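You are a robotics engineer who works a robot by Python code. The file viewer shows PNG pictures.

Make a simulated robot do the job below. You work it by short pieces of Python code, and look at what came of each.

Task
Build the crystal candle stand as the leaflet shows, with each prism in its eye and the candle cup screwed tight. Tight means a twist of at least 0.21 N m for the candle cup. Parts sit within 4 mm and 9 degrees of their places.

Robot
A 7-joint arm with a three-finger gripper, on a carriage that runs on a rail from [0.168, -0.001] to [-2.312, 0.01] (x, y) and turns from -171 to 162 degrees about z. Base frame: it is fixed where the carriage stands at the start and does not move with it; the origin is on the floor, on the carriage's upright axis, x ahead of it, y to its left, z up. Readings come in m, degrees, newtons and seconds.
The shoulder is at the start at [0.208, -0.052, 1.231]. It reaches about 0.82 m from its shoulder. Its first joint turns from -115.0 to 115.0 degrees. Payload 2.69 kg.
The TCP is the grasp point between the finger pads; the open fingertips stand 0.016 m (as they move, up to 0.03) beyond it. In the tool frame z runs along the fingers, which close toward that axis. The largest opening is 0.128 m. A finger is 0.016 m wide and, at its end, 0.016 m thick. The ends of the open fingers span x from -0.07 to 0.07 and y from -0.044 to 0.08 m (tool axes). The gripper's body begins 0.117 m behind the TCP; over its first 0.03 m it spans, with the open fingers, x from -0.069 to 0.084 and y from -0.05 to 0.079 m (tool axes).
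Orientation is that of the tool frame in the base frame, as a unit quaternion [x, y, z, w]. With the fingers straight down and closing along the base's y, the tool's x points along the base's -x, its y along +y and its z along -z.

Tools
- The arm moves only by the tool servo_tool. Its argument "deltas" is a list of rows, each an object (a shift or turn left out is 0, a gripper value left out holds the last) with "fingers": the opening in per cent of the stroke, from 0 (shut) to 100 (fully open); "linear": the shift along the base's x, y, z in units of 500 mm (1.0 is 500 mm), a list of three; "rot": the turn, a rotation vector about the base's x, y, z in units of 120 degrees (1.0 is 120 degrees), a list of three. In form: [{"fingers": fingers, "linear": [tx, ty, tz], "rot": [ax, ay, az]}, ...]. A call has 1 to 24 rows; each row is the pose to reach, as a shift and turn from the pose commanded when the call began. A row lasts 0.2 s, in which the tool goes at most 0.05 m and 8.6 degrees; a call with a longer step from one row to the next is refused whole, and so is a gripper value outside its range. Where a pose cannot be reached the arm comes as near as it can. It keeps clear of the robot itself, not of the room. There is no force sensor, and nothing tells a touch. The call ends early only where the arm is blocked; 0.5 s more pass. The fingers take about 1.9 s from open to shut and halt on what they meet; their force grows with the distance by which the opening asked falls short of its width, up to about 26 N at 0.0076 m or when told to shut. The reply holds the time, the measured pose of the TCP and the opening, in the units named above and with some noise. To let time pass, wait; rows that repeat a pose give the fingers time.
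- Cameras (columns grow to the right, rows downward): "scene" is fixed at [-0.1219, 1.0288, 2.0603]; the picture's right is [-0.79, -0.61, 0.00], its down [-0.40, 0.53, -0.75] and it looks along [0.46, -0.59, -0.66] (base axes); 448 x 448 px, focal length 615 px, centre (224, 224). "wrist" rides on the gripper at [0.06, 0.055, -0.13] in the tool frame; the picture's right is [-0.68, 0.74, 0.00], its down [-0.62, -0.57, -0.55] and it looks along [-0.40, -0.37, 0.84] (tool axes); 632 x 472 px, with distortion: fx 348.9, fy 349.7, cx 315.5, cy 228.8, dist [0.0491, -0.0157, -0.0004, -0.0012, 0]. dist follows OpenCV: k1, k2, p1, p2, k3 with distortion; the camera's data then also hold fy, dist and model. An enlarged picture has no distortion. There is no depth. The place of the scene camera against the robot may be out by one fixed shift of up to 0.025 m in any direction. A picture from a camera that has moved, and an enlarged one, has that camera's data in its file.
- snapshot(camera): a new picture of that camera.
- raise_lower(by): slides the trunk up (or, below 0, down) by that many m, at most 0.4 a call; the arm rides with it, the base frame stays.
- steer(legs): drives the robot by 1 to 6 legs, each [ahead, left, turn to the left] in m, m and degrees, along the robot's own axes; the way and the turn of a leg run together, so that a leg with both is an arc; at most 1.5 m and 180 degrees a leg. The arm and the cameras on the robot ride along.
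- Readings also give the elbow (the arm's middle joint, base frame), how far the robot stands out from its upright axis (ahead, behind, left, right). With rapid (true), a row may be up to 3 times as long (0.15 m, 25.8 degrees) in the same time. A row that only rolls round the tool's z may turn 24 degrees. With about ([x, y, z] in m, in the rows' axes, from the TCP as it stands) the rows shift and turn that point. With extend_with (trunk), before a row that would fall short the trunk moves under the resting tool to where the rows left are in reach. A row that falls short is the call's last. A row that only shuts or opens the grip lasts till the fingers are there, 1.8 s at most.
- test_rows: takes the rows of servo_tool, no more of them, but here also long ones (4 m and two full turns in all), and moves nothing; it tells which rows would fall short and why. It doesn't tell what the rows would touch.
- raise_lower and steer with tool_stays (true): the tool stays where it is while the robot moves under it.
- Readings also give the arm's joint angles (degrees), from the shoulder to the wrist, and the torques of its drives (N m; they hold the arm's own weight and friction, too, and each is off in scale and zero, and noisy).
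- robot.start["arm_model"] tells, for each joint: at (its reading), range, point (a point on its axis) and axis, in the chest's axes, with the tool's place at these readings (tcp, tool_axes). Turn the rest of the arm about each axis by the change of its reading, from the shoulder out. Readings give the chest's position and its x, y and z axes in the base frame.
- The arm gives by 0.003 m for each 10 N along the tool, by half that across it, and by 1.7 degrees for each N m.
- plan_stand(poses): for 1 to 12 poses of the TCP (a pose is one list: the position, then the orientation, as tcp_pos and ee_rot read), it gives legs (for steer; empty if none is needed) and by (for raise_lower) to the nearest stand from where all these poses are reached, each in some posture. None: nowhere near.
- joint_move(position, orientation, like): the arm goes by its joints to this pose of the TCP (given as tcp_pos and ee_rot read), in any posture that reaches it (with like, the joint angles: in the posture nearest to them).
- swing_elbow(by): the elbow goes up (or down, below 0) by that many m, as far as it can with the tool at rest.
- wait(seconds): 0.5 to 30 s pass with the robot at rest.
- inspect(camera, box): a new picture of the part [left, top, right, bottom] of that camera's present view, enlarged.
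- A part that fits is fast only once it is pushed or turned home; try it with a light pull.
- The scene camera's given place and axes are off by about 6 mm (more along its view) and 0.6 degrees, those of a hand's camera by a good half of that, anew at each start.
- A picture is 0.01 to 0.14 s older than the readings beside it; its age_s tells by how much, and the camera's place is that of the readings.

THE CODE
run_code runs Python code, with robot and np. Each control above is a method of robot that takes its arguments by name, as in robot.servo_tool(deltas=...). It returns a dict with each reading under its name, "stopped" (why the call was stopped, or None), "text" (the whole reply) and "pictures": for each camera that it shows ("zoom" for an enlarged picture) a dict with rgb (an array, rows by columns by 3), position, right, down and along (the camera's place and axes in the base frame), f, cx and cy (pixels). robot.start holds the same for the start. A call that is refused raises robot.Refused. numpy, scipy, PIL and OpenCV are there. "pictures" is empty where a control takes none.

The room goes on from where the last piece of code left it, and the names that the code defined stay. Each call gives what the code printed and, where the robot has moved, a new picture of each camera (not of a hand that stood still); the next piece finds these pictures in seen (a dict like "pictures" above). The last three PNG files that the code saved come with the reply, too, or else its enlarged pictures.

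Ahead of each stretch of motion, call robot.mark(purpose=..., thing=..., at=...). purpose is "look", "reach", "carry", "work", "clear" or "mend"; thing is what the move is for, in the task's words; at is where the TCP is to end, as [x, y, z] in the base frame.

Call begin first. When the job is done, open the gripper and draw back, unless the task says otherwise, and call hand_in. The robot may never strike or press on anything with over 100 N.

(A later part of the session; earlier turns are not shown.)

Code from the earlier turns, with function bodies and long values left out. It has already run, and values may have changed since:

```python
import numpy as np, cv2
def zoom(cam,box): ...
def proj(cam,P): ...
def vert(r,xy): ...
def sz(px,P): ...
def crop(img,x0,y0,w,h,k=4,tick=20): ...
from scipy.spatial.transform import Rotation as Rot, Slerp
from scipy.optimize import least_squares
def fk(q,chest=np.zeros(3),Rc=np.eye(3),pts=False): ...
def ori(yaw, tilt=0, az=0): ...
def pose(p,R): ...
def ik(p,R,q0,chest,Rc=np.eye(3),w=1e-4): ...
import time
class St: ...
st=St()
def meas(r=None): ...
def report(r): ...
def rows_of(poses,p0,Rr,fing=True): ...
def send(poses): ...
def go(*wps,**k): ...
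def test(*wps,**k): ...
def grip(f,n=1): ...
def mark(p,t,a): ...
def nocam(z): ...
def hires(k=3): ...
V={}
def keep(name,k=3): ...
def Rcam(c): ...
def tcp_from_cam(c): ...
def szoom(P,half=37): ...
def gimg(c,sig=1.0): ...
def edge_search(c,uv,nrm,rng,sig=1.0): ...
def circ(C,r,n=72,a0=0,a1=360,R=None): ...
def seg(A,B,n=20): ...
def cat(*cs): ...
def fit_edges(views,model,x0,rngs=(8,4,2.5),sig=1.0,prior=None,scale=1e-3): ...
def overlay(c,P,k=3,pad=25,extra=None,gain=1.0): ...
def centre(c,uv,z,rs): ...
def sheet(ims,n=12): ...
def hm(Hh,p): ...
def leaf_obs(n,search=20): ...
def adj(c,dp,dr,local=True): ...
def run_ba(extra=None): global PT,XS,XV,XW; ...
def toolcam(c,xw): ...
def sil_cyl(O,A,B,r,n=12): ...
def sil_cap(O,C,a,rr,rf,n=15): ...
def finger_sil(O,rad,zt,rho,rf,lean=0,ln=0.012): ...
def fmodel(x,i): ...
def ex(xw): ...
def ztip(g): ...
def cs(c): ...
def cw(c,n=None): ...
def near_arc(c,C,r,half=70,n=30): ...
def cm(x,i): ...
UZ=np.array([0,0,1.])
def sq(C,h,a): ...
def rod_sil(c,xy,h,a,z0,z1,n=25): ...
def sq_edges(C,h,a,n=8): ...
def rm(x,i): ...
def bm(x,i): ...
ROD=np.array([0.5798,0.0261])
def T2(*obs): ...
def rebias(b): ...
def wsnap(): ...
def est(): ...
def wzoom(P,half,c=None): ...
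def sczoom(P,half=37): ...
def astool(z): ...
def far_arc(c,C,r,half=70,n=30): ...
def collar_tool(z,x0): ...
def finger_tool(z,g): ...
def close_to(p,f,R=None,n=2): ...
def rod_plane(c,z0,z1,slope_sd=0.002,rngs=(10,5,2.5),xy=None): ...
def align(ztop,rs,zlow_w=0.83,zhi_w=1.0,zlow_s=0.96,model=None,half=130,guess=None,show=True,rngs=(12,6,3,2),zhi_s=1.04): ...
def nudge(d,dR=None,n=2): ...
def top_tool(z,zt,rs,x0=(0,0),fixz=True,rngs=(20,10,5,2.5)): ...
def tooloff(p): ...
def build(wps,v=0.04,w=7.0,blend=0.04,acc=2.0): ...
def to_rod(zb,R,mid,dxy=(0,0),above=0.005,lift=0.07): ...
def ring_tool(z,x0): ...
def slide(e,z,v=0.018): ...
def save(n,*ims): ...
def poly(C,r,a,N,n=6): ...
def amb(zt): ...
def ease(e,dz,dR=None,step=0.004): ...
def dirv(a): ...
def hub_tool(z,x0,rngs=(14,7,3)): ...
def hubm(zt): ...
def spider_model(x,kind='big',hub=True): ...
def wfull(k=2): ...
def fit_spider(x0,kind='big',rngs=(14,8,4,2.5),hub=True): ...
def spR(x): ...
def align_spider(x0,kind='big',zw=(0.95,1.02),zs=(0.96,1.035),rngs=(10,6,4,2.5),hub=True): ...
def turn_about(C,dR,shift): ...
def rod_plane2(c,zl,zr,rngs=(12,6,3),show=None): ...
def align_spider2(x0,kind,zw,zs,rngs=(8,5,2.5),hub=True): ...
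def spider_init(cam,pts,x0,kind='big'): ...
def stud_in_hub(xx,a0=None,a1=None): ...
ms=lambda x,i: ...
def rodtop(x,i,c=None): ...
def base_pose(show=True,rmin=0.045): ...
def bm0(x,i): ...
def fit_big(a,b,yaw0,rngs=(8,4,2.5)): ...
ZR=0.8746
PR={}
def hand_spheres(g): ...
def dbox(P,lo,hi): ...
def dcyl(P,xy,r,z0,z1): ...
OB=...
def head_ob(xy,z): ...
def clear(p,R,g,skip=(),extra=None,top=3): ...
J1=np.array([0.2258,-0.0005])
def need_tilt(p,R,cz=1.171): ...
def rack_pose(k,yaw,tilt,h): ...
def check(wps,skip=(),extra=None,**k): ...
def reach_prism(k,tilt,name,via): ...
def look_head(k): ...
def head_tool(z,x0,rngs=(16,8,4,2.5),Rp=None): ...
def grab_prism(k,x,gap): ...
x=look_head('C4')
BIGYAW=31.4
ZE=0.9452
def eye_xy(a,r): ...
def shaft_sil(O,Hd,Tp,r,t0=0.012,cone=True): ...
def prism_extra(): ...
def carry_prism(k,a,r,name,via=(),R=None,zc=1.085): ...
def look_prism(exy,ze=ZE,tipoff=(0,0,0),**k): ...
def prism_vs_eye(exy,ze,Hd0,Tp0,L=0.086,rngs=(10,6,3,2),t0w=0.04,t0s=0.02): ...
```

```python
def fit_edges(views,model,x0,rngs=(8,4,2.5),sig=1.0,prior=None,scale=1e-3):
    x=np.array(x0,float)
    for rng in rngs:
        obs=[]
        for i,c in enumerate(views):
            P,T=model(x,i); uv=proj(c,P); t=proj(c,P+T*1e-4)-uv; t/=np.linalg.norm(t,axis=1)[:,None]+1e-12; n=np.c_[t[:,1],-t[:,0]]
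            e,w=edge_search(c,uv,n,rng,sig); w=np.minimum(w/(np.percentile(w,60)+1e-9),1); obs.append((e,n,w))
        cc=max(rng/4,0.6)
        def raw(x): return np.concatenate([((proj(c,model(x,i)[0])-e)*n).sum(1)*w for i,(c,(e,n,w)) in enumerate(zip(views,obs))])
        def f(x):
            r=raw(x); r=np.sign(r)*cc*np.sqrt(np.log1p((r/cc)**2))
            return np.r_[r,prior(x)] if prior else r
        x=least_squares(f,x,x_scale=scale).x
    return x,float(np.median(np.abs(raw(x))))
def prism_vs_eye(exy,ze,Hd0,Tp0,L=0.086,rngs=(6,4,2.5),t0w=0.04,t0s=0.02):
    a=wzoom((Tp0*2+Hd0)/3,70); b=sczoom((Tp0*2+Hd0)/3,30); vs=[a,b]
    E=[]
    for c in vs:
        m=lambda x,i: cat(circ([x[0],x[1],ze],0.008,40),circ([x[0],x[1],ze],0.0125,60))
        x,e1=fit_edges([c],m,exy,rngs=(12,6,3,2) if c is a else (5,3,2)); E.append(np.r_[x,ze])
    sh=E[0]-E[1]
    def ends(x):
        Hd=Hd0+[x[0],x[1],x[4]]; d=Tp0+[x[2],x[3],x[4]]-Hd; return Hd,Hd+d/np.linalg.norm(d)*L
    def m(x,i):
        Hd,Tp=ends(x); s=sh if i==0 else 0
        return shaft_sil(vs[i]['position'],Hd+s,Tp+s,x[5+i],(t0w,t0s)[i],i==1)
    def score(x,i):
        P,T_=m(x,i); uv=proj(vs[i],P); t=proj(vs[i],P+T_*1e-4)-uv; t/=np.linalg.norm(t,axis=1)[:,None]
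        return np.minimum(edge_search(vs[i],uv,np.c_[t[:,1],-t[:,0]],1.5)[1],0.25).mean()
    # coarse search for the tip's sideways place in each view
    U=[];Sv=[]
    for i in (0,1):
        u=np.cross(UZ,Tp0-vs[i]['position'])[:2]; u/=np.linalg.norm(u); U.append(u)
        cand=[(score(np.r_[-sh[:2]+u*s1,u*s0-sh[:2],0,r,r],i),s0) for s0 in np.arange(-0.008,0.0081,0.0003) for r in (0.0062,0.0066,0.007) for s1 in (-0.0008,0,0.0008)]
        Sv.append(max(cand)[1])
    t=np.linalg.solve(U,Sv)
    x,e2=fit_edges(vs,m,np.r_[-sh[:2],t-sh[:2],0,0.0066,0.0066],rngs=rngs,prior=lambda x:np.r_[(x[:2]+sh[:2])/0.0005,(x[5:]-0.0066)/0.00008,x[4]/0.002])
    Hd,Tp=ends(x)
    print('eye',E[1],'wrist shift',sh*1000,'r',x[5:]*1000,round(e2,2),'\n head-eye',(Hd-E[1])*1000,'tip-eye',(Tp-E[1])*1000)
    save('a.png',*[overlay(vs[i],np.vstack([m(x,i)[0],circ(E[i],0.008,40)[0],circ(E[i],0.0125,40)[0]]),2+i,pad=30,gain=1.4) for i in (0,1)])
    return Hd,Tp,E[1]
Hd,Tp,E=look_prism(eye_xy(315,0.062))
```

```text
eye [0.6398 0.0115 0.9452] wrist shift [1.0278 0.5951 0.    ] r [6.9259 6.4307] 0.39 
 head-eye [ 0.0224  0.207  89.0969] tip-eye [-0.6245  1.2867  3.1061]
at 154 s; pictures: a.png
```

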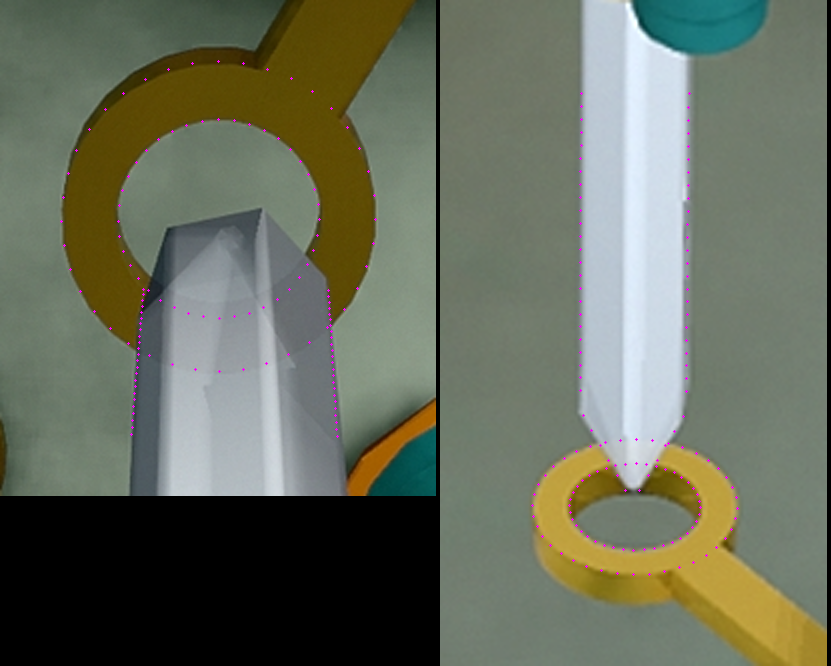

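```python
def lower_prism(Hd,Tp,E,turn=0,gap=0.0015):
    et=(Tp-E)[:2]; eh=(Hd-E)[:2]; dz=(Hd-E)[2]-gap; p0=st.p.copy()
    t=np.zeros(2)
    if turn:
        v=E[:2]-ROD; t=Rot.from_euler('z',turn,degrees=True).apply(np.r_[v,0])[:2]-v; t+=t/np.linalg.norm(t)*0.0011
    wp=[(p0+np.r_[-et*0.8,-0.003],None,None,0.003),(p0+np.r_[-et*0.8,-0.02],None,None,0.011),(p0+np.r_[-(eh*0.7+et*0.3)*0.8,-dz+0.03],None,None,0.019),(p0+np.r_[-eh*0.8+t,-dz+0.006],None,None,0.009 if turn else 0.016),(p0+np.r_[-eh*0.8+t,-dz],None,None,0.007)]
    go(*wp,blend=0.002,acc=0.8)
def big_now():
    b=sczoom([*ROD,0.94],48)
    x,e=fit_edges([b],lambda x,i: spider_model([x[0],x[1],0.9402,x[2],0,0],'big',False),[*ROD,np.radians(BIGYAW)/100],rngs=(8,4,2.5),prior=lambda x:(x[:2]-ROD)/0.0002)
    print('big hub',x[:2],'yaw',np.degrees(x[2]*100).round(2),round(e,2)); return np.degrees(x[2]*100),overlay(b,spider_model([x[0],x[1],0.9402,x[2],0,0],'big',False)[0],2,pad=60,gain=1.2)
lower_prism(Hd,Tp,E,turn=4.4)
print(est()[0]); BIGYAW=35.5
y,im=big_now(); save('a.png',im)
```

```text
t 156.0 tcp [0.6427 0.0151 0.9778] err mm [ 1.5 -2.   0.7] rot err [-0.04 -0.16  0.1 ] grip 0.0216 stopped None
   q [-41.3, 58.2, 22.9, 120.2, -11.1, 42.8, -87.6] tau [-0.26, 0.55, -9.96, -3.96, 0.11, -0.09, -0.05] chest [0.1661, -0.0006, 1.1702]
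[0.6426 0.0161 0.9771]
big hub [0.5798 0.0263] yaw 34.91 0.2
at 156 s; pictures: scene, wrist, a.png
```

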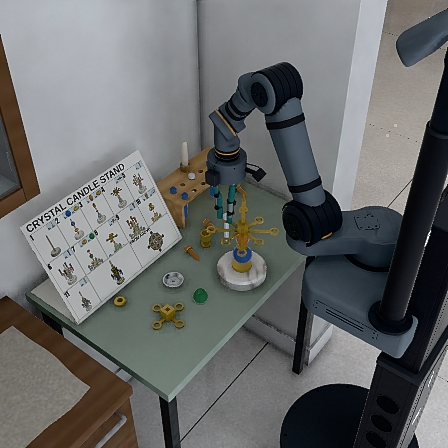

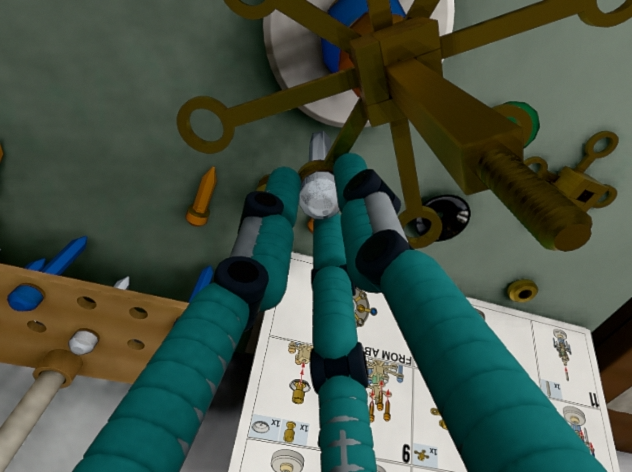

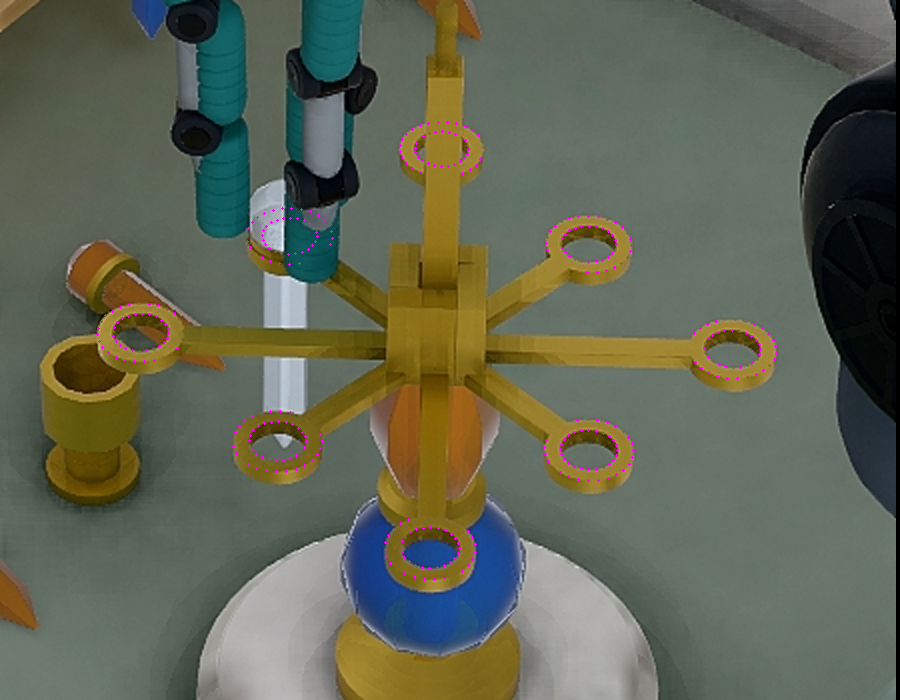

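```python
def release(name,f=25,d=(0,0,-0.001)):
    mark('clear',name,st.p+[0,0,0.05])
    p=st.p+np.array(d); return send([(p,st.R,st.f),(p,st.R,float(f))])
release('clear prism',d=(0,0.0007,-0.001))
OB['E315']=head_ob(eye_xy(315,0.062),ZE)
x=reach_prism('C3',2,'clear prism',[(st.p+[0,0,0.045],None,25,0.025,0.025),([0.78,-0.07,1.02],None,25,None,0.08)])
def holes_view(name):
    ws=adj(nocam(wsnap()),XW[:3],XW[3:]); z=zoom('wrist',[0,0,632,472]); c=hires(3); V[name]=c; return c
c=holes_view('h1'); save('b.png',np.clip(c['rgb']*1.5,0,255).astype(np.uint8))
```

```text
t 156.7 tcp [0.6413 0.0167 0.9767] err mm [ 0.1 -1.1  0.6] rot err [ 0.02 -0.26  0.1 ] grip 0.0322 stopped None
   q [-41.4, 58.2, 22.9, 120.4, -11.0, 42.6, -87.6] tau [-0.43, 0.25, -10.2, -4.13, -0.01, 0.04, 0.01] chest [0.1661, -0.0007, 1.1702]
clearance [(3.0, 'rack', 0, [0.894, -0.137, 0.908]), (3.6, 'E315', 0, [0.641, 0.018, 0.982]), (7.2, 'bigarms', 0, [0.641, 0.018, 0.982]), (12.9, 'bighub', 0, [0.641, 0.018, 1.001])]
t 160.2 tcp [ 0.8941 -0.1362  0.9078] err mm [-0.1  0.3 -0.3] rot err [-0.1   0.08 -0.1 ] grip 0.0322 stopped None
   q [2.8, 11.7, 72.8, 34.0, -24.5, 84.4, -98.5] tau [-0.32, 0.84, -17.9, -5.53, 0.04, -0.1, 0.02] chest [0.1661, -0.0008, 1.1702]
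head expected [ 1.2267 -0.1255 32.538 ] seen [ 0.618  -0.4303 32.538 ] 1.03
at 160 s; pictures: scene, wrist, a.png, b.png
```

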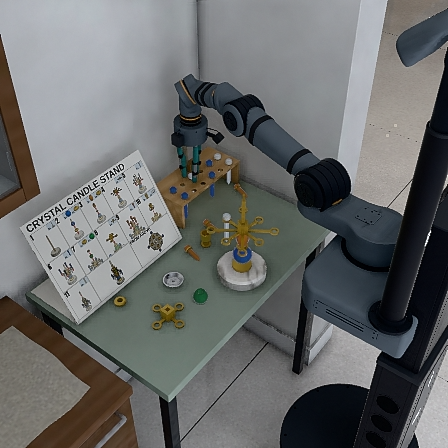

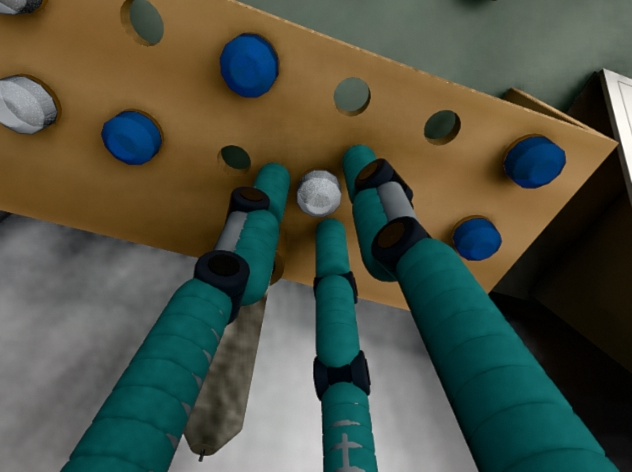

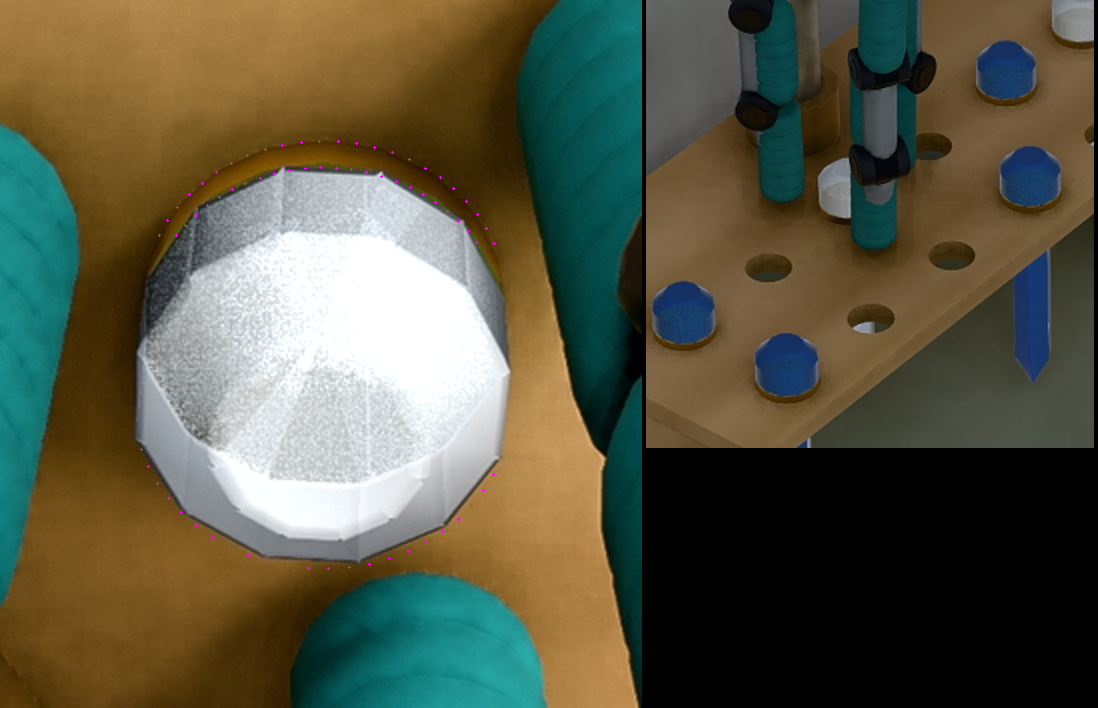

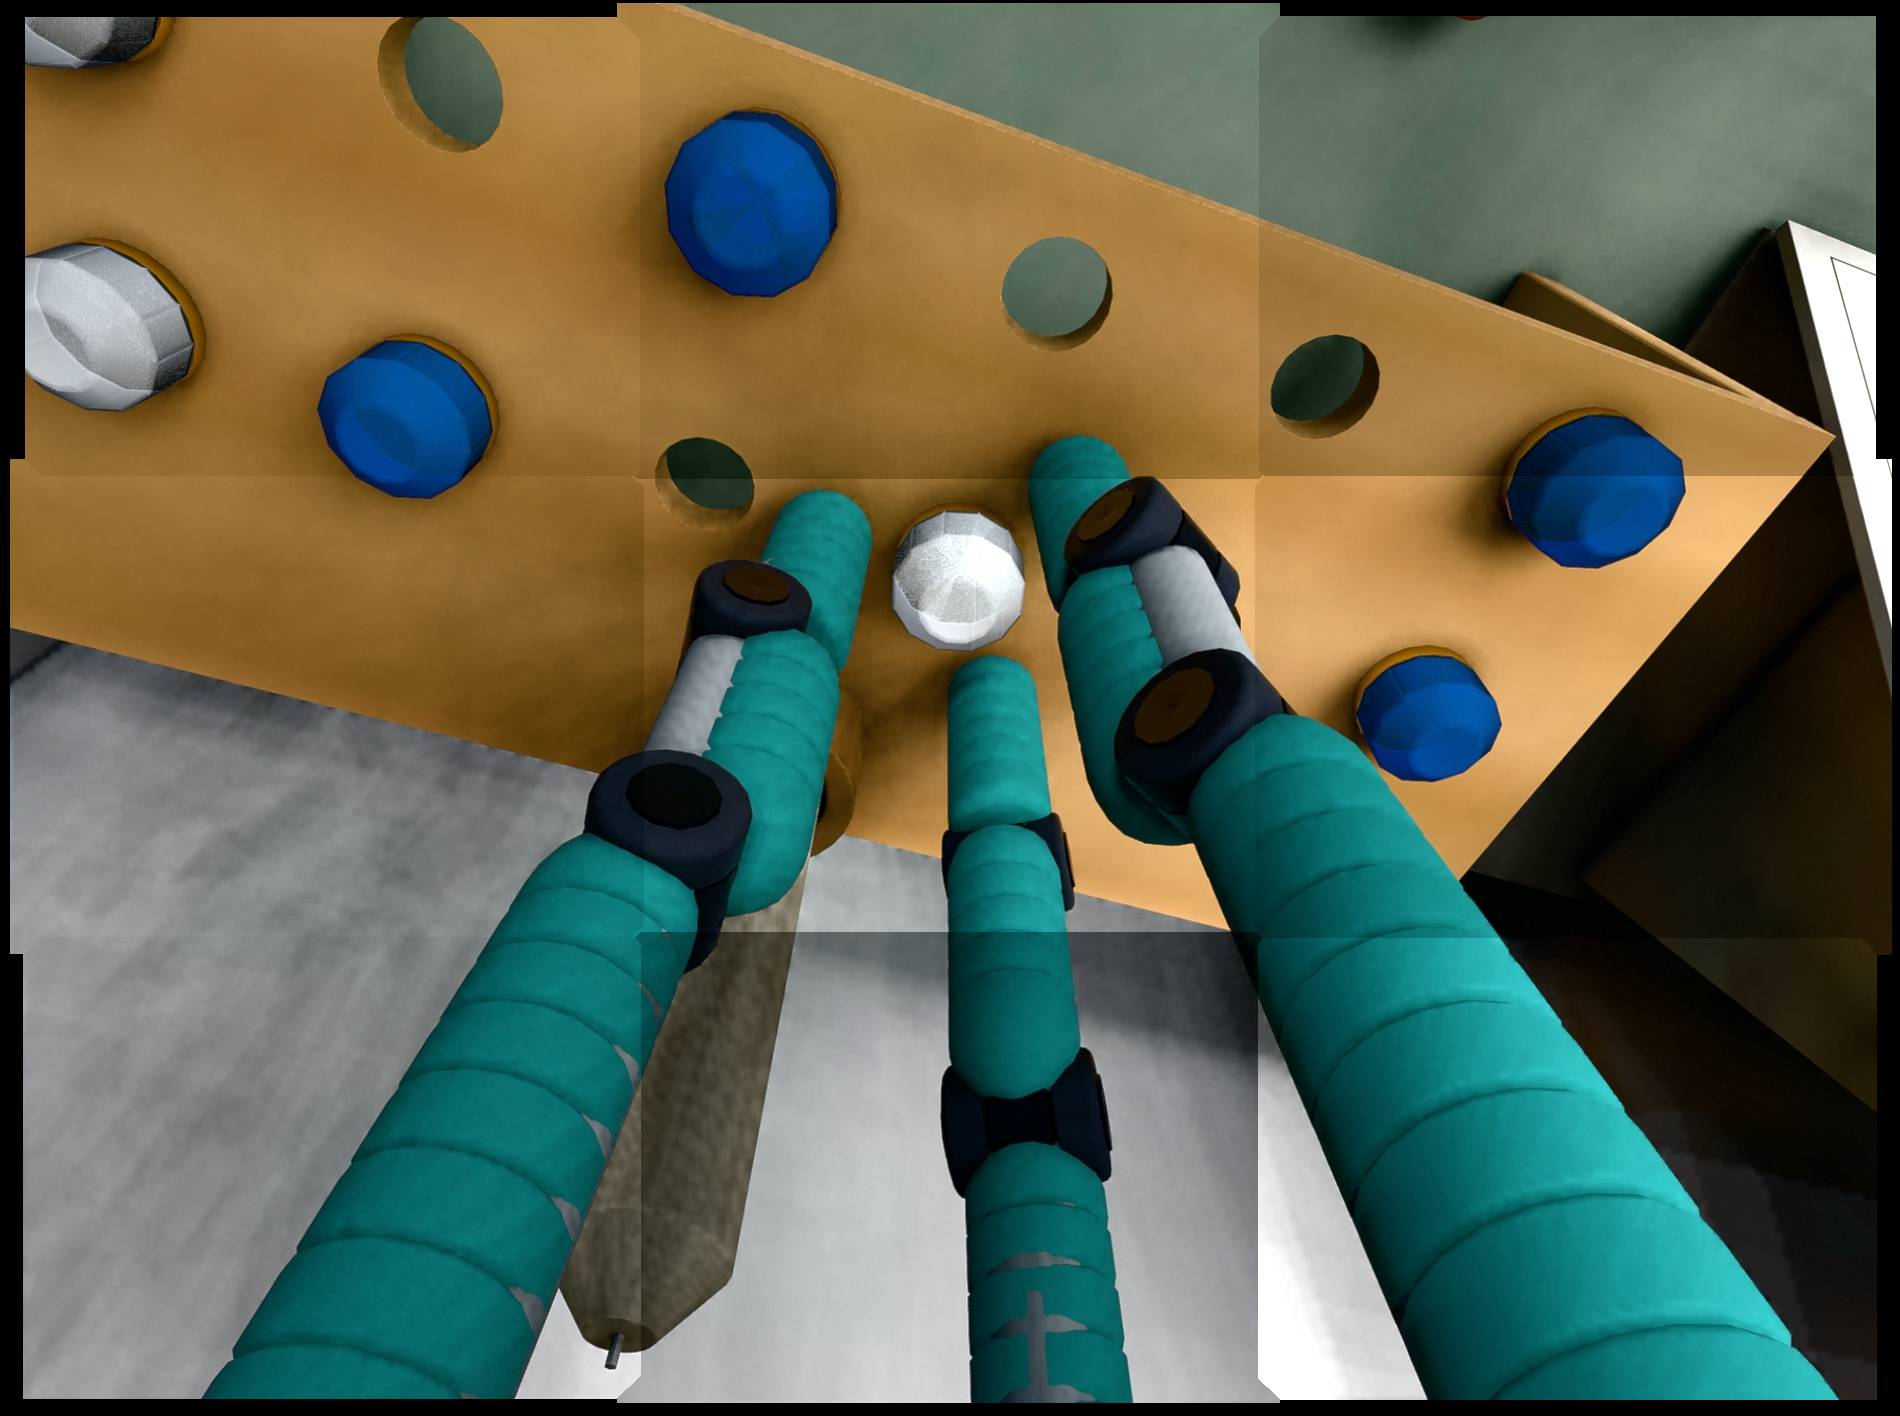

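```python
BIGYAW=35.3
grab_prism('C3',x,0.0018)
x=look_head('C3')
def carry_prism(k,a,r,name,via=(),R=None,zc=1.085,more=0,dry=False):
    exy=eye_xy(a,r); R=R or ori(60); up=-st.R.apply(UZ); ph=np.r_[exy,ZE+0.004+0.1155]
    d=PR[k]-J1; az=np.arctan2(d[1],d[0]); dR=Rot.from_rotvec(np.array([np.sin(az),-np.cos(az),0])*np.radians(more)); hole=st.p-up*0.033
    R2=dR*st.R; up2=dR.apply(up); Rm=Rot.from_rotvec(dR.as_rotvec()*0.5)
    wp=[(st.p+up*0.02,None,None,0.018,0),(hole+Rm.apply(up)*0.098,Rm*st.R,None,0.03,0),(hole+up2*0.15,R2,None,0.035,0.02)]+[(np.r_[v,zc+0.005],R,None,None,0.05) for v in via]+[(np.r_[exy,zc],R,None,None,0.015),(ph,R,None,0.011)]
    OB.pop(k,None)
    check(wp,skip=('rack','bigarms','table'),extra=prism_extra()); r=test(*wp)
    if dry or 'every row' not in r['text']: return None,None,None
    mark('carry',name,np.r_[exy,ZE+0.030])
    go(*wp)
    return look_prism(exy)
Hd,Tp,E=carry_prism('C3',135,0.062,'clear prism',via=[(0.76,-0.09),(0.565,-0.05),(0.521,-0.005)],more=2,dry=True)
```

```text
step [ 0.7262 -0.6596 -1.9091]
t 161.2 tcp [ 0.8959 -0.1354  0.9063] err mm [1.  1.8 0.1] rot err [-0.1   0.08 -0.1 ] grip 0.0223 stopped None
   q [3.4, 11.0, 73.6, 32.8, -24.7, 85.0, -98.4] tau [-0.3, 0.51, -18.12, -5.56, -0.02, -0.11, 0.0] chest [0.1661, -0.0006, 1.1702]
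head expected [ 1.9463  0.7574 30.737 ] seen [ 0.3843  0.9804 30.737 ] 0.65
clearance [(17.2, 'socket', 0, [0.895, -0.137, 0.91]), (17.7, 'candle', 1, [0.895, -0.137, 0.91]), (30.8, 'rod', 1, [0.519, 0.037, 1.065]), (36.0, 'bighub', 9, [0.519, 0.037, 1.065])]
every row is in reach
at 161 s; pictures: scene, wrist, a.png
```

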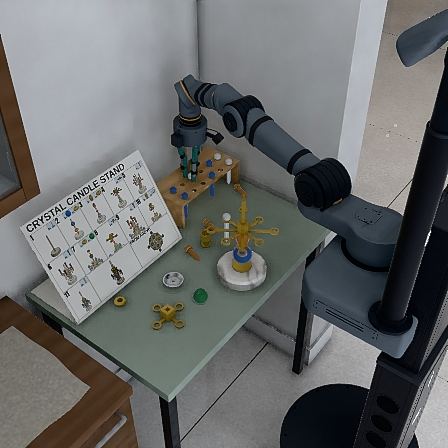

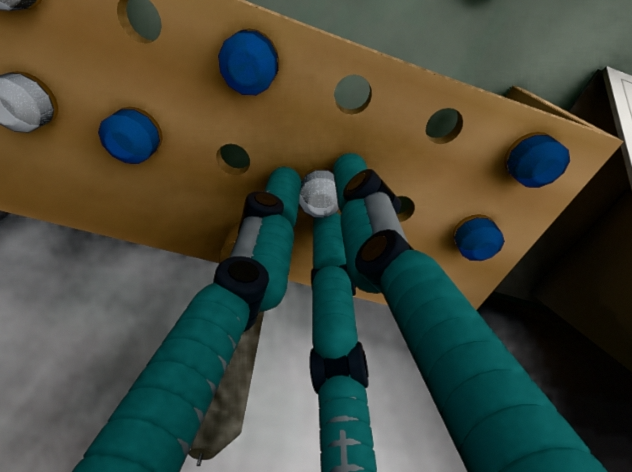

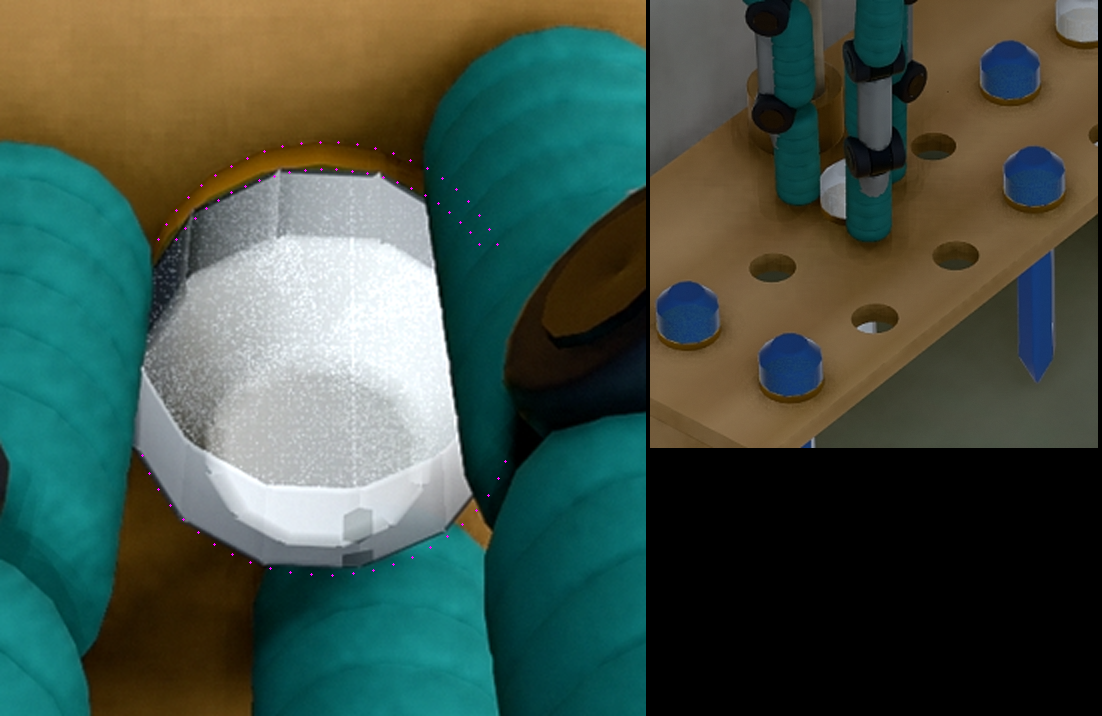

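```python
exy=eye_xy(135,0.062)
for yaw in (60,20,0):
    R=ori(yaw)
    test((st.p+[-0.008,0,0.12],),([0.76,-0.09,1.09],R),([0.565,-0.05,1.09],R),([*exy,1.08],R),([*exy,0.975],R,None,0.015),acc=0)
    q,e1,e2=ik(np.r_[exy,0.975],R,[-50,75,15,140,-8,30,-100],np.array([0.166,0,1.171])); print(np.round(q),e1,e2)
```

```text
every row is in reach
[-53.  78.  10. 144.  -8.  31. -92.] 2.3607605753885854e-07 0.0002176185424895277
every row is in reach
[-56.  80.  11. 142.  -8.  31. -53.] 1.141453351322058e-06 0.0012716483588495655
every row is in reach
[-57.  82.  11. 142.  -8.  32. -33.] 1.6233720825271412e-06 0.0017920090019660792
at 161 s; pictures: scene, wrist
```

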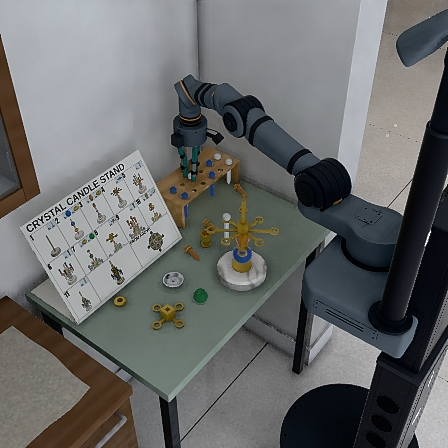

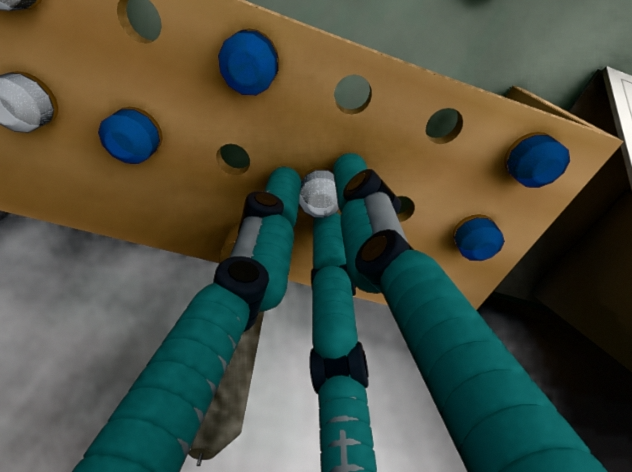

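```python
Hd,Tp,E=carry_prism('C3',135,0.062,'clear prism',via=[(0.76,-0.09),(0.565,-0.05),(0.521,-0.005)],more=2)
```

```text
clearance [(17.2, 'socket', 0, [0.895, -0.137, 0.91]), (17.7, 'candle', 1, [0.895, -0.137, 0.91]), (30.8, 'rod', 1, [0.519, 0.037, 1.065]), (36.0, 'bighub', 9, [0.519, 0.037, 1.065])]
every row is in reach
t 165.5 tcp [0.5174 0.0366 1.0641] err mm [-1.3  0.1 -0.6] rot err [-0.1  -0.06  0.  ] grip 0.0223 stopped None
   q [-50.4, 74.6, -5.8, 133.9, -16.3, 60.6, -100.1] tau [-0.49, 0.34, -5.3, -4.84, 0.06, -0.05, -0.01] chest [0.1661, -0.0007, 1.1707]
eye [0.5184 0.0368 0.9452] wrist shift [-0.7665  0.7447  0.    ] r [6.3473 6.4588] 0.89 
 head-eye [-0.7626 -0.5409 88.6243] tip-eye [-5.0949  1.6523  2.7615]
at 166 s; pictures: scene, wrist, a.png
```

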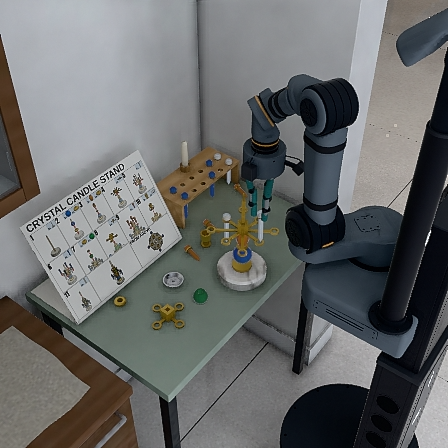

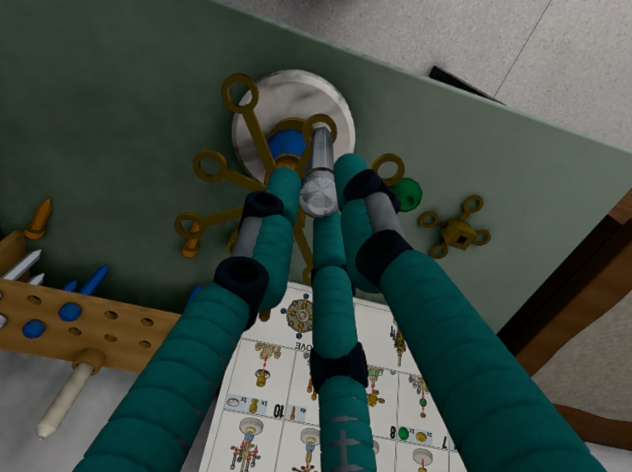

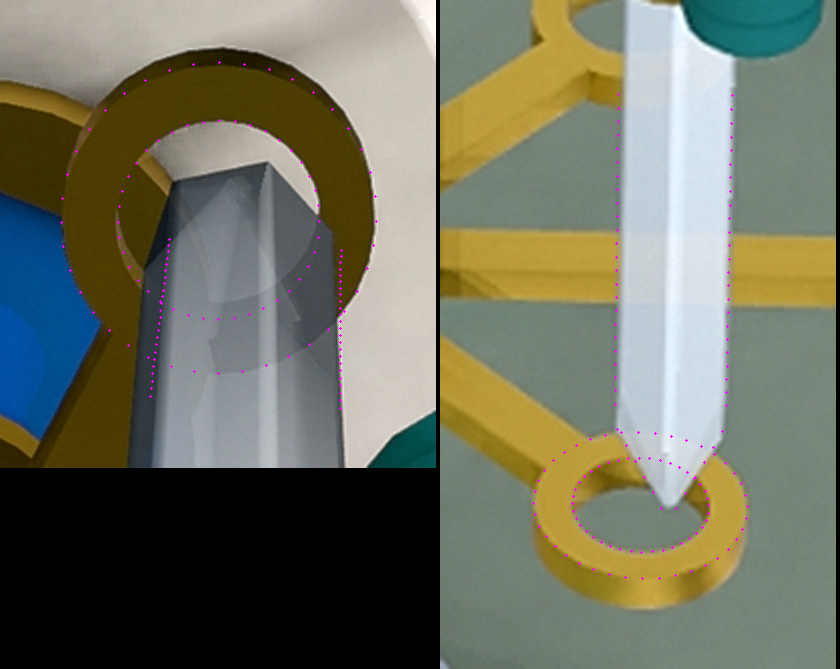

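```python
from scipy.spatial import ConvexHull
def hex_pts(Hd,Tp,phi,t0,r=0.007):
    ax=(Tp-Hd)/np.linalg.norm(Tp-Hd); ref=np.array([1.,0,0]) if abs(ax[0])<0.7 else UZ; e1=ref-ax*(ax@ref); e1/=np.linalg.norm(e1); e2=np.cross(e1,ax)
    ring=np.array([e1*np.cos(phi+k*np.pi/3)+e2*np.sin(phi+k*np.pi/3) for k in range(6)])*r
    return np.vstack([Hd+ax*t0+ring,Tp-ax*0.0135+ring,Tp+ring*0.08])
def hull_edges(c,K):
    h=ConvexHull(proj(c,K)).vertices; out=[]
    for i,j in zip(h,np.roll(h,-1)):
        if i<6 and j<6: continue
        if i>=12 and j>=12: continue
        out.append((i,j,18 if min(i,j)<6 else 7))
    return out
def edge_score(c,P,T_,rng=1.5,cap=0.25):
    uv=proj(c,P); t=proj(c,P+T_*1e-4)-uv; t/=np.linalg.norm(t,axis=1)[:,None]+1e-12
    return np.minimum(edge_search(c,uv,np.c_[t[:,1],-t[:,0]],rng)[1],cap).mean()
def fit_hex(vs,shs,Hd0,Tp0,L,t0s,span=0.007,hd_sd=0.0005):
    def ends(x):
        Hd=Hd0+[x[0],x[1],x[4]]; d=Tp0+[x[2],x[3],x[4]]-Hd; return Hd,Hd+d/np.linalg.norm(d)*L
    def KK(x,i):
        Hd,Tp=ends(x); return hex_pts(Hd+shs[i],Tp+shs[i],x[5]*100,t0s[i])
    def mdl(x,i,H=None):
        K=KK(x,i); return cat(*[seg(K[p],K[q],n) for p,q,n in (H or hull_edges(vs[i],K))])
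    # the scene picture gives the tip's sideways place; then search along its view line and the turn in the wrist picture
    u=np.cross(UZ,Tp0-vs[1]['position'])[:2]; u/=np.linalg.norm(u); w=np.array([-u[1],u[0]])
    s1=max((edge_score(vs[1],*mdl(np.r_[u*h,u*s,dz,ph/100],1)),s) for s in np.arange(-span,span,0.0005) for h in (-0.001,0,0.001) for dz in (-0.002,0,0.002) for ph in (0,0.52))[1]
    cand=[(edge_score(vs[0],*mdl(np.r_[0,0,u*(s1+ds)+w*t,0,ph/100],0),3.0),ds,t,ph) for t in np.arange(-span,span,0.0005) for ds in (-0.0008,-0.0004,0,0.0004,0.0008) for ph in np.radians(np.arange(0,60,10))]
    _,ds,t,ph=max(cand); x=np.r_[0,0,u*(s1+ds)+w*t,0,ph/100]
    for rng in (6,4,2.5):
        H=[hull_edges(vs[i],KK(x,i)) for i in (0,1)]
        x,e=fit_edges(vs,lambda x,i: mdl(x,i,H[i]),x,rngs=(rng,),prior=lambda x:np.r_[x[:2]/hd_sd,x[4]/0.002])
    return ends(x),e,[mdl(x,i)[0] for i in (0,1)]
def prism_vs_eye(exy,ze,Hd0,Tp0,L=0.086,t0w=0.04,t0s=0.02):
    a=wzoom((Tp0*2+Hd0)/3,70); b=sczoom((Tp0*2+Hd0)/3,30); vs=[a,b]
    E=[]
    for c in vs:
        m=lambda x,i: cat(circ([x[0],x[1],ze],0.008,40),circ([x[0],x[1],ze],0.0125,60))
        x,e1=fit_edges([c],m,exy,rngs=(14,7,3,2) if c is a else (5,3,2)); E.append(np.r_[x,ze])
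    sh=E[0]-E[1]
    (Hd,Tp),e2,Ps=fit_hex(vs,[sh,0*sh],Hd0-sh,Tp0-sh,L,(t0w,t0s))
    print('eye',E[1],'wrist shift',sh*1000,round(e2,2),'\n head-eye',(Hd-E[1])*1000,'tip-eye',(Tp-E[1])*1000)
    save('a.png',*[overlay(vs[i],np.vstack([Ps[i],circ(E[i],0.008,40)[0],circ(E[i],0.0125,40)[0]]),2+i,pad=30,gain=1.4) for i in (0,1)])
    return Hd,Tp,E[1]
t0=time.time(); Hd,Tp,E=look_prism(eye_xy(135,0.062)); print(time.time()-t0)
```

```text
eye [0.5184 0.0368 0.9452] wrist shift [-0.7739  0.7483  0.    ] 0.42 
 head-eye [-1.0164 -0.8067 89.0369] tip-eye [-4.137   0.3     3.1007]
6.866906642913818
at 166 s; pictures: a.png
```

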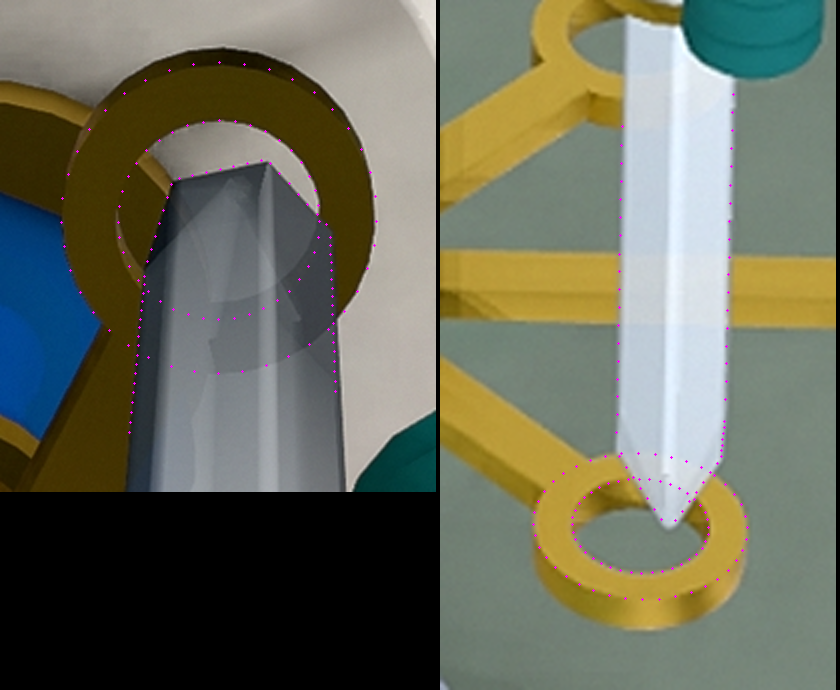

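```python
def lower_prism(Hd,Tp,E,gap=0.0012,gain=0.85,side=(0,0)):
    ax=(Hd-Tp)/np.linalg.norm(Hd-Tp); dR=Rot.align_vectors([UZ],[ax])[0]
    if np.degrees(dR.magnitude())<0.5: dR=Rot.identity()
    p1,R1=turn_about(Hd,dR,np.zeros(3)); Tp1=Hd+dR.apply(Tp-Hd)
    et=(Tp1-E)[:2]*gain; eh=(Hd-E)[:2]*gain-np.array(side); dz=(Hd-E)[2]-gap
    wp=[(p1+np.r_[-et,-0.003],R1,None,0.003),(p1+np.r_[-et,-0.02],None,None,0.011),(p1+np.r_[-eh,-dz+0.008],None,None,0.02),(p1+np.r_[-eh,-dz],None,None,0.007)]
    go(*wp,blend=0.002,acc=0.8,w=2.5)
    p=est()[0]; print('tcp',p,'over eye',(p-E)*1000)
    y,im=big_now(); save('a.png',im); return y
BIGYAW=lower_prism(Hd,Tp,E)
```

```text
t 167.6 tcp [0.52   0.0379 0.9756] err mm [ 1.5  0.3 -1.2] rot err [ 0.05 -0.17  0.26] grip 0.0223 stopped None
   q [-64.5, 89.9, 12.2, 138.3, -7.4, 31.4, -93.7] tau [-0.53, 0.7, -7.64, -3.41, 0.03, -0.11, 0.0] chest [0.1649, 0.0001, 1.1695]
tcp [0.52   0.0377 0.9759] over eye [ 1.5876  0.897  30.6785]
big hub [0.5798 0.0261] yaw 34.12 0.32
at 168 s; pictures: scene, wrist, a.png
```

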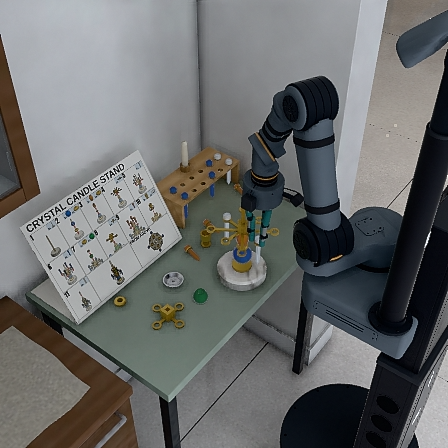

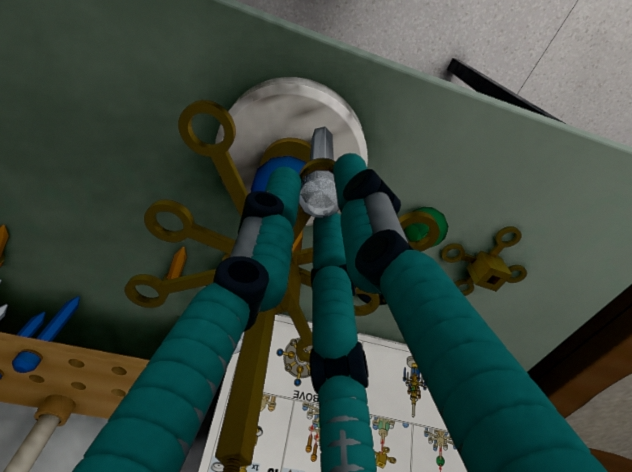

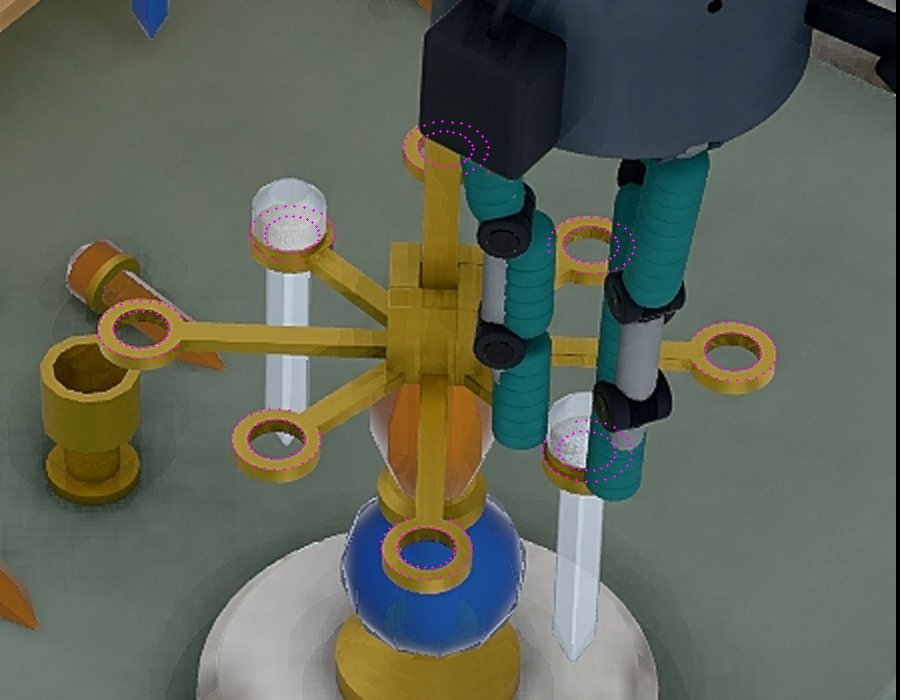

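```python
release('clear prism',d=(-0.0008,-0.0012,0))
OB['E135']=head_ob(eye_xy(135,0.062),ZE)
x=reach_prism('C1',2,'clear prism',[(st.p+[0,0,0.05],None,25,0.025,0.02),([0.535,-0.04,1.035],None,25,None,0.04),([0.74,-0.19,1.02],None,25,None,0.08)])
```

```text
t 168.3 tcp [0.5181 0.0388 0.978 ] err mm [0.4 2.4 1.2] rot err [ 0.05 -0.17  0.26] grip 0.032 stopped None
   q [-64.6, 90.2, 11.8, 138.7, -7.4, 31.4, -93.9] tau [-0.46, 0.18, -7.21, -3.86, -0.11, 0.0, 0.03] chest [0.1651, 0.0001, 1.1694]
clearance [(3.1, 'rack', 0, [0.847, -0.268, 0.908]), (4.4, 'E135', 0, [0.518, 0.036, 0.983]), (6.7, 'bigarms', 0, [0.518, 0.036, 0.983]), (8.9, 'C2', 0, [0.847, -0.268, 0.908])]
t 172.8 tcp [ 0.849  -0.2684  0.9067] err mm [ 1.6 -0.5 -1.4] rot err [-0.23 -0.07  0.15] grip 0.0315 stopped None
   q [6.1, 22.8, 74.4, 31.7, -24.7, 85.3, -113.3] tau [0.15, -0.18, -17.77, -6.13, -0.06, 0.05, -0.01] chest [0.1649, -0.0003, 1.1734]
head expected [ 0.893   0.5493 31.1663] seen [ 0.7848 -0.6573 31.1663] 0.75
at 173 s; pictures: scene, wrist, a.png
```

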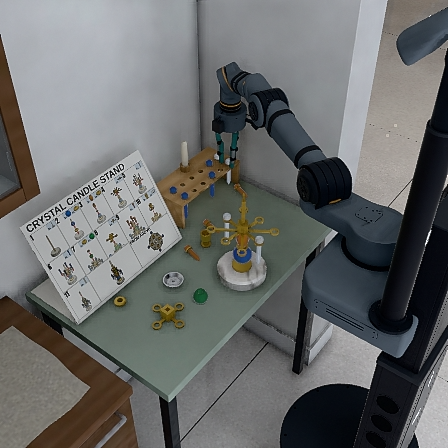

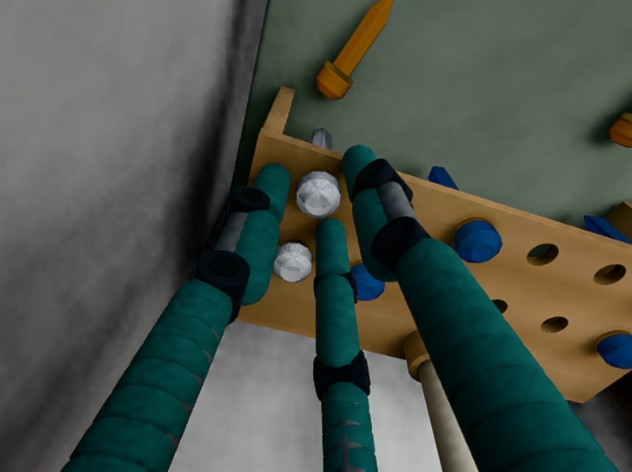

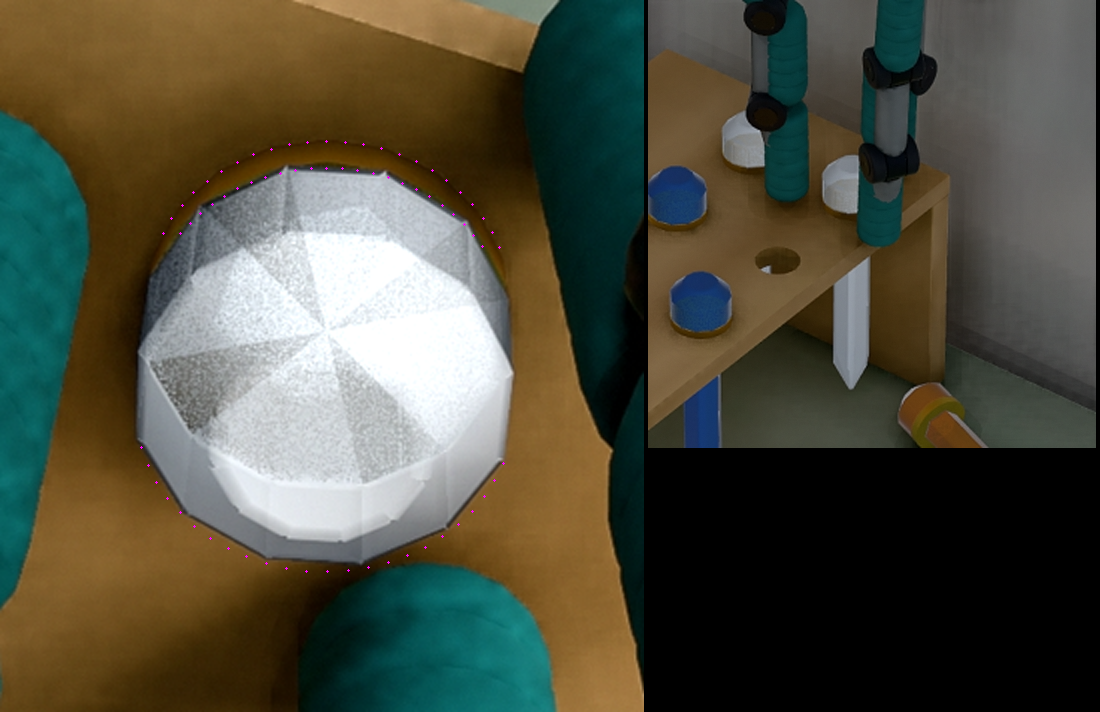

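```python
def carry_prism(k,a,r,name,via=(),R=None,zc=1.085,more=0,dry=False,u0=UZ):
    exy=eye_xy(a,r); R=R or ori(60)
    d=PR[k]-J1; az=np.arctan2(d[1],d[0]); rv=np.array([np.sin(az),-np.cos(az),0])*np.radians(more)
    H0=st.p+st.R.apply([0,0,0.030]); hole=H0-UZ*0.003
    def at(s,fr):
        dR=Rot.from_rotvec(rv*fr); return hole+dR.apply(u0*(s+0.003)+st.p-H0),dR*st.R
    ut=st.R.inv().apply(u0); st.tipt=np.array([0,0,0.030])-ut*0.086
    # keep the prism upright at the eye
    R=Rot.align_vectors([UZ],[R.apply(ut)])[0]*R
    o=-R.apply([0,0,0.030]); o[2]=0
    ph=np.r_[exy,ZE+0.004+0.116]+o
    wp=[(*at(0.02,0.1),None,0.018,0),(*at(0.06,0.5),None,0.03,0),(*at(0.118,1),None,0.035,0.018)]+[(np.r_[v,zc+0.005],R,None,None,0.05) for v in via]+[(np.r_[exy,zc]+o,R,None,None,0.015),(ph,R,None,0.011)]
    OB.pop(k,None)
    check(wp,skip=('rack','bigarms','table'),extra=prism_extra()); r=test(*wp)
    if dry or 'every row' not in r['text']: return None,None,None
    mark('carry',name,np.r_[exy,ZE+0.030])
    go(*wp)
    return look_prism(exy)
def look_prism(exy,ze=ZE,**k):
    pe,Re=est(); return prism_vs_eye(exy,ze,pe+Re.apply([0,0,0.030]),pe+Re.apply(st.tipt),**k)
def rack_shift():
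    b=sczoom([0.87,-0.16,ZR],37); Hs=[PT[h] for h in ('Hf2','Hf4','Hb3','Hb5')]
    x,e=fit_edges([b],lambda x,i: cat(*[circ(h+[x[0]-x[2]*10*(h[1]+0.16),x[1]+x[2]*10*(h[0]-0.87),0],0.008,24) for h in Hs]),[0,0,0],rngs=(8,4,2)); print('rack shift mm',x[:2]*1000,'deg',np.degrees(x[2]*10),round(e,2)); return x
grab_prism('C1',x,0.0018)
Hd,Tp,E=carry_prism('C1',225,0.062,'clear prism',via=[(0.72,-0.165)],more=3)
rack_shift()
```

```text
step [ 0.7741 -0.9664 -0.5278]
t 173.8 tcp [ 0.8483 -0.2681  0.9058] err mm [ 0.1  0.7 -1.8] rot err [-0.23 -0.07  0.15] grip 0.0218 stopped None
   q [6.7, 22.0, 74.6, 31.2, -24.9, 85.6, -113.3] tau [0.0, 0.25, -17.91, -5.82, -0.01, -0.03, -0.02] chest [0.165, -0.0002, 1.1734]
clearance [(15.2, 'wallR', 5, [0.848, -0.269, 0.912]), (16.1, 'C2', 0, [0.848, -0.269, 0.912]), (32.4, 'rod', 1, [0.567, -0.034, 1.065]), (36.5, 'bighub', 9, [0.567, -0.034, 1.065])]
every row is in reach
t 177.7 tcp [ 0.5679 -0.0344  1.0638] err mm [ 0.8 -0.  -1.4] rot err [-0.19  0.09  0.15] grip 0.0218 stopped None
   q [-46.6, 79.7, 5.6, 121.3, -15.9, 59.9, -109.0] tau [-0.54, 0.56, -7.8, -5.12, 0.01, -0.09, -0.01] chest [0.165, -0.0002, 1.1734]
eye [ 0.5682 -0.0347  0.9452] wrist shift [-2.2287  0.1421  0.    ] 0.29 
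 head-eye [ 0.1253 -0.1095 88.616 ] tip-eye [-0.2153 -0.2881  2.6169]
rack shift mm [0.0692 0.0492] deg -0.022250167281137774 0.09
at 178 s; pictures: scene, wrist, a.png
```

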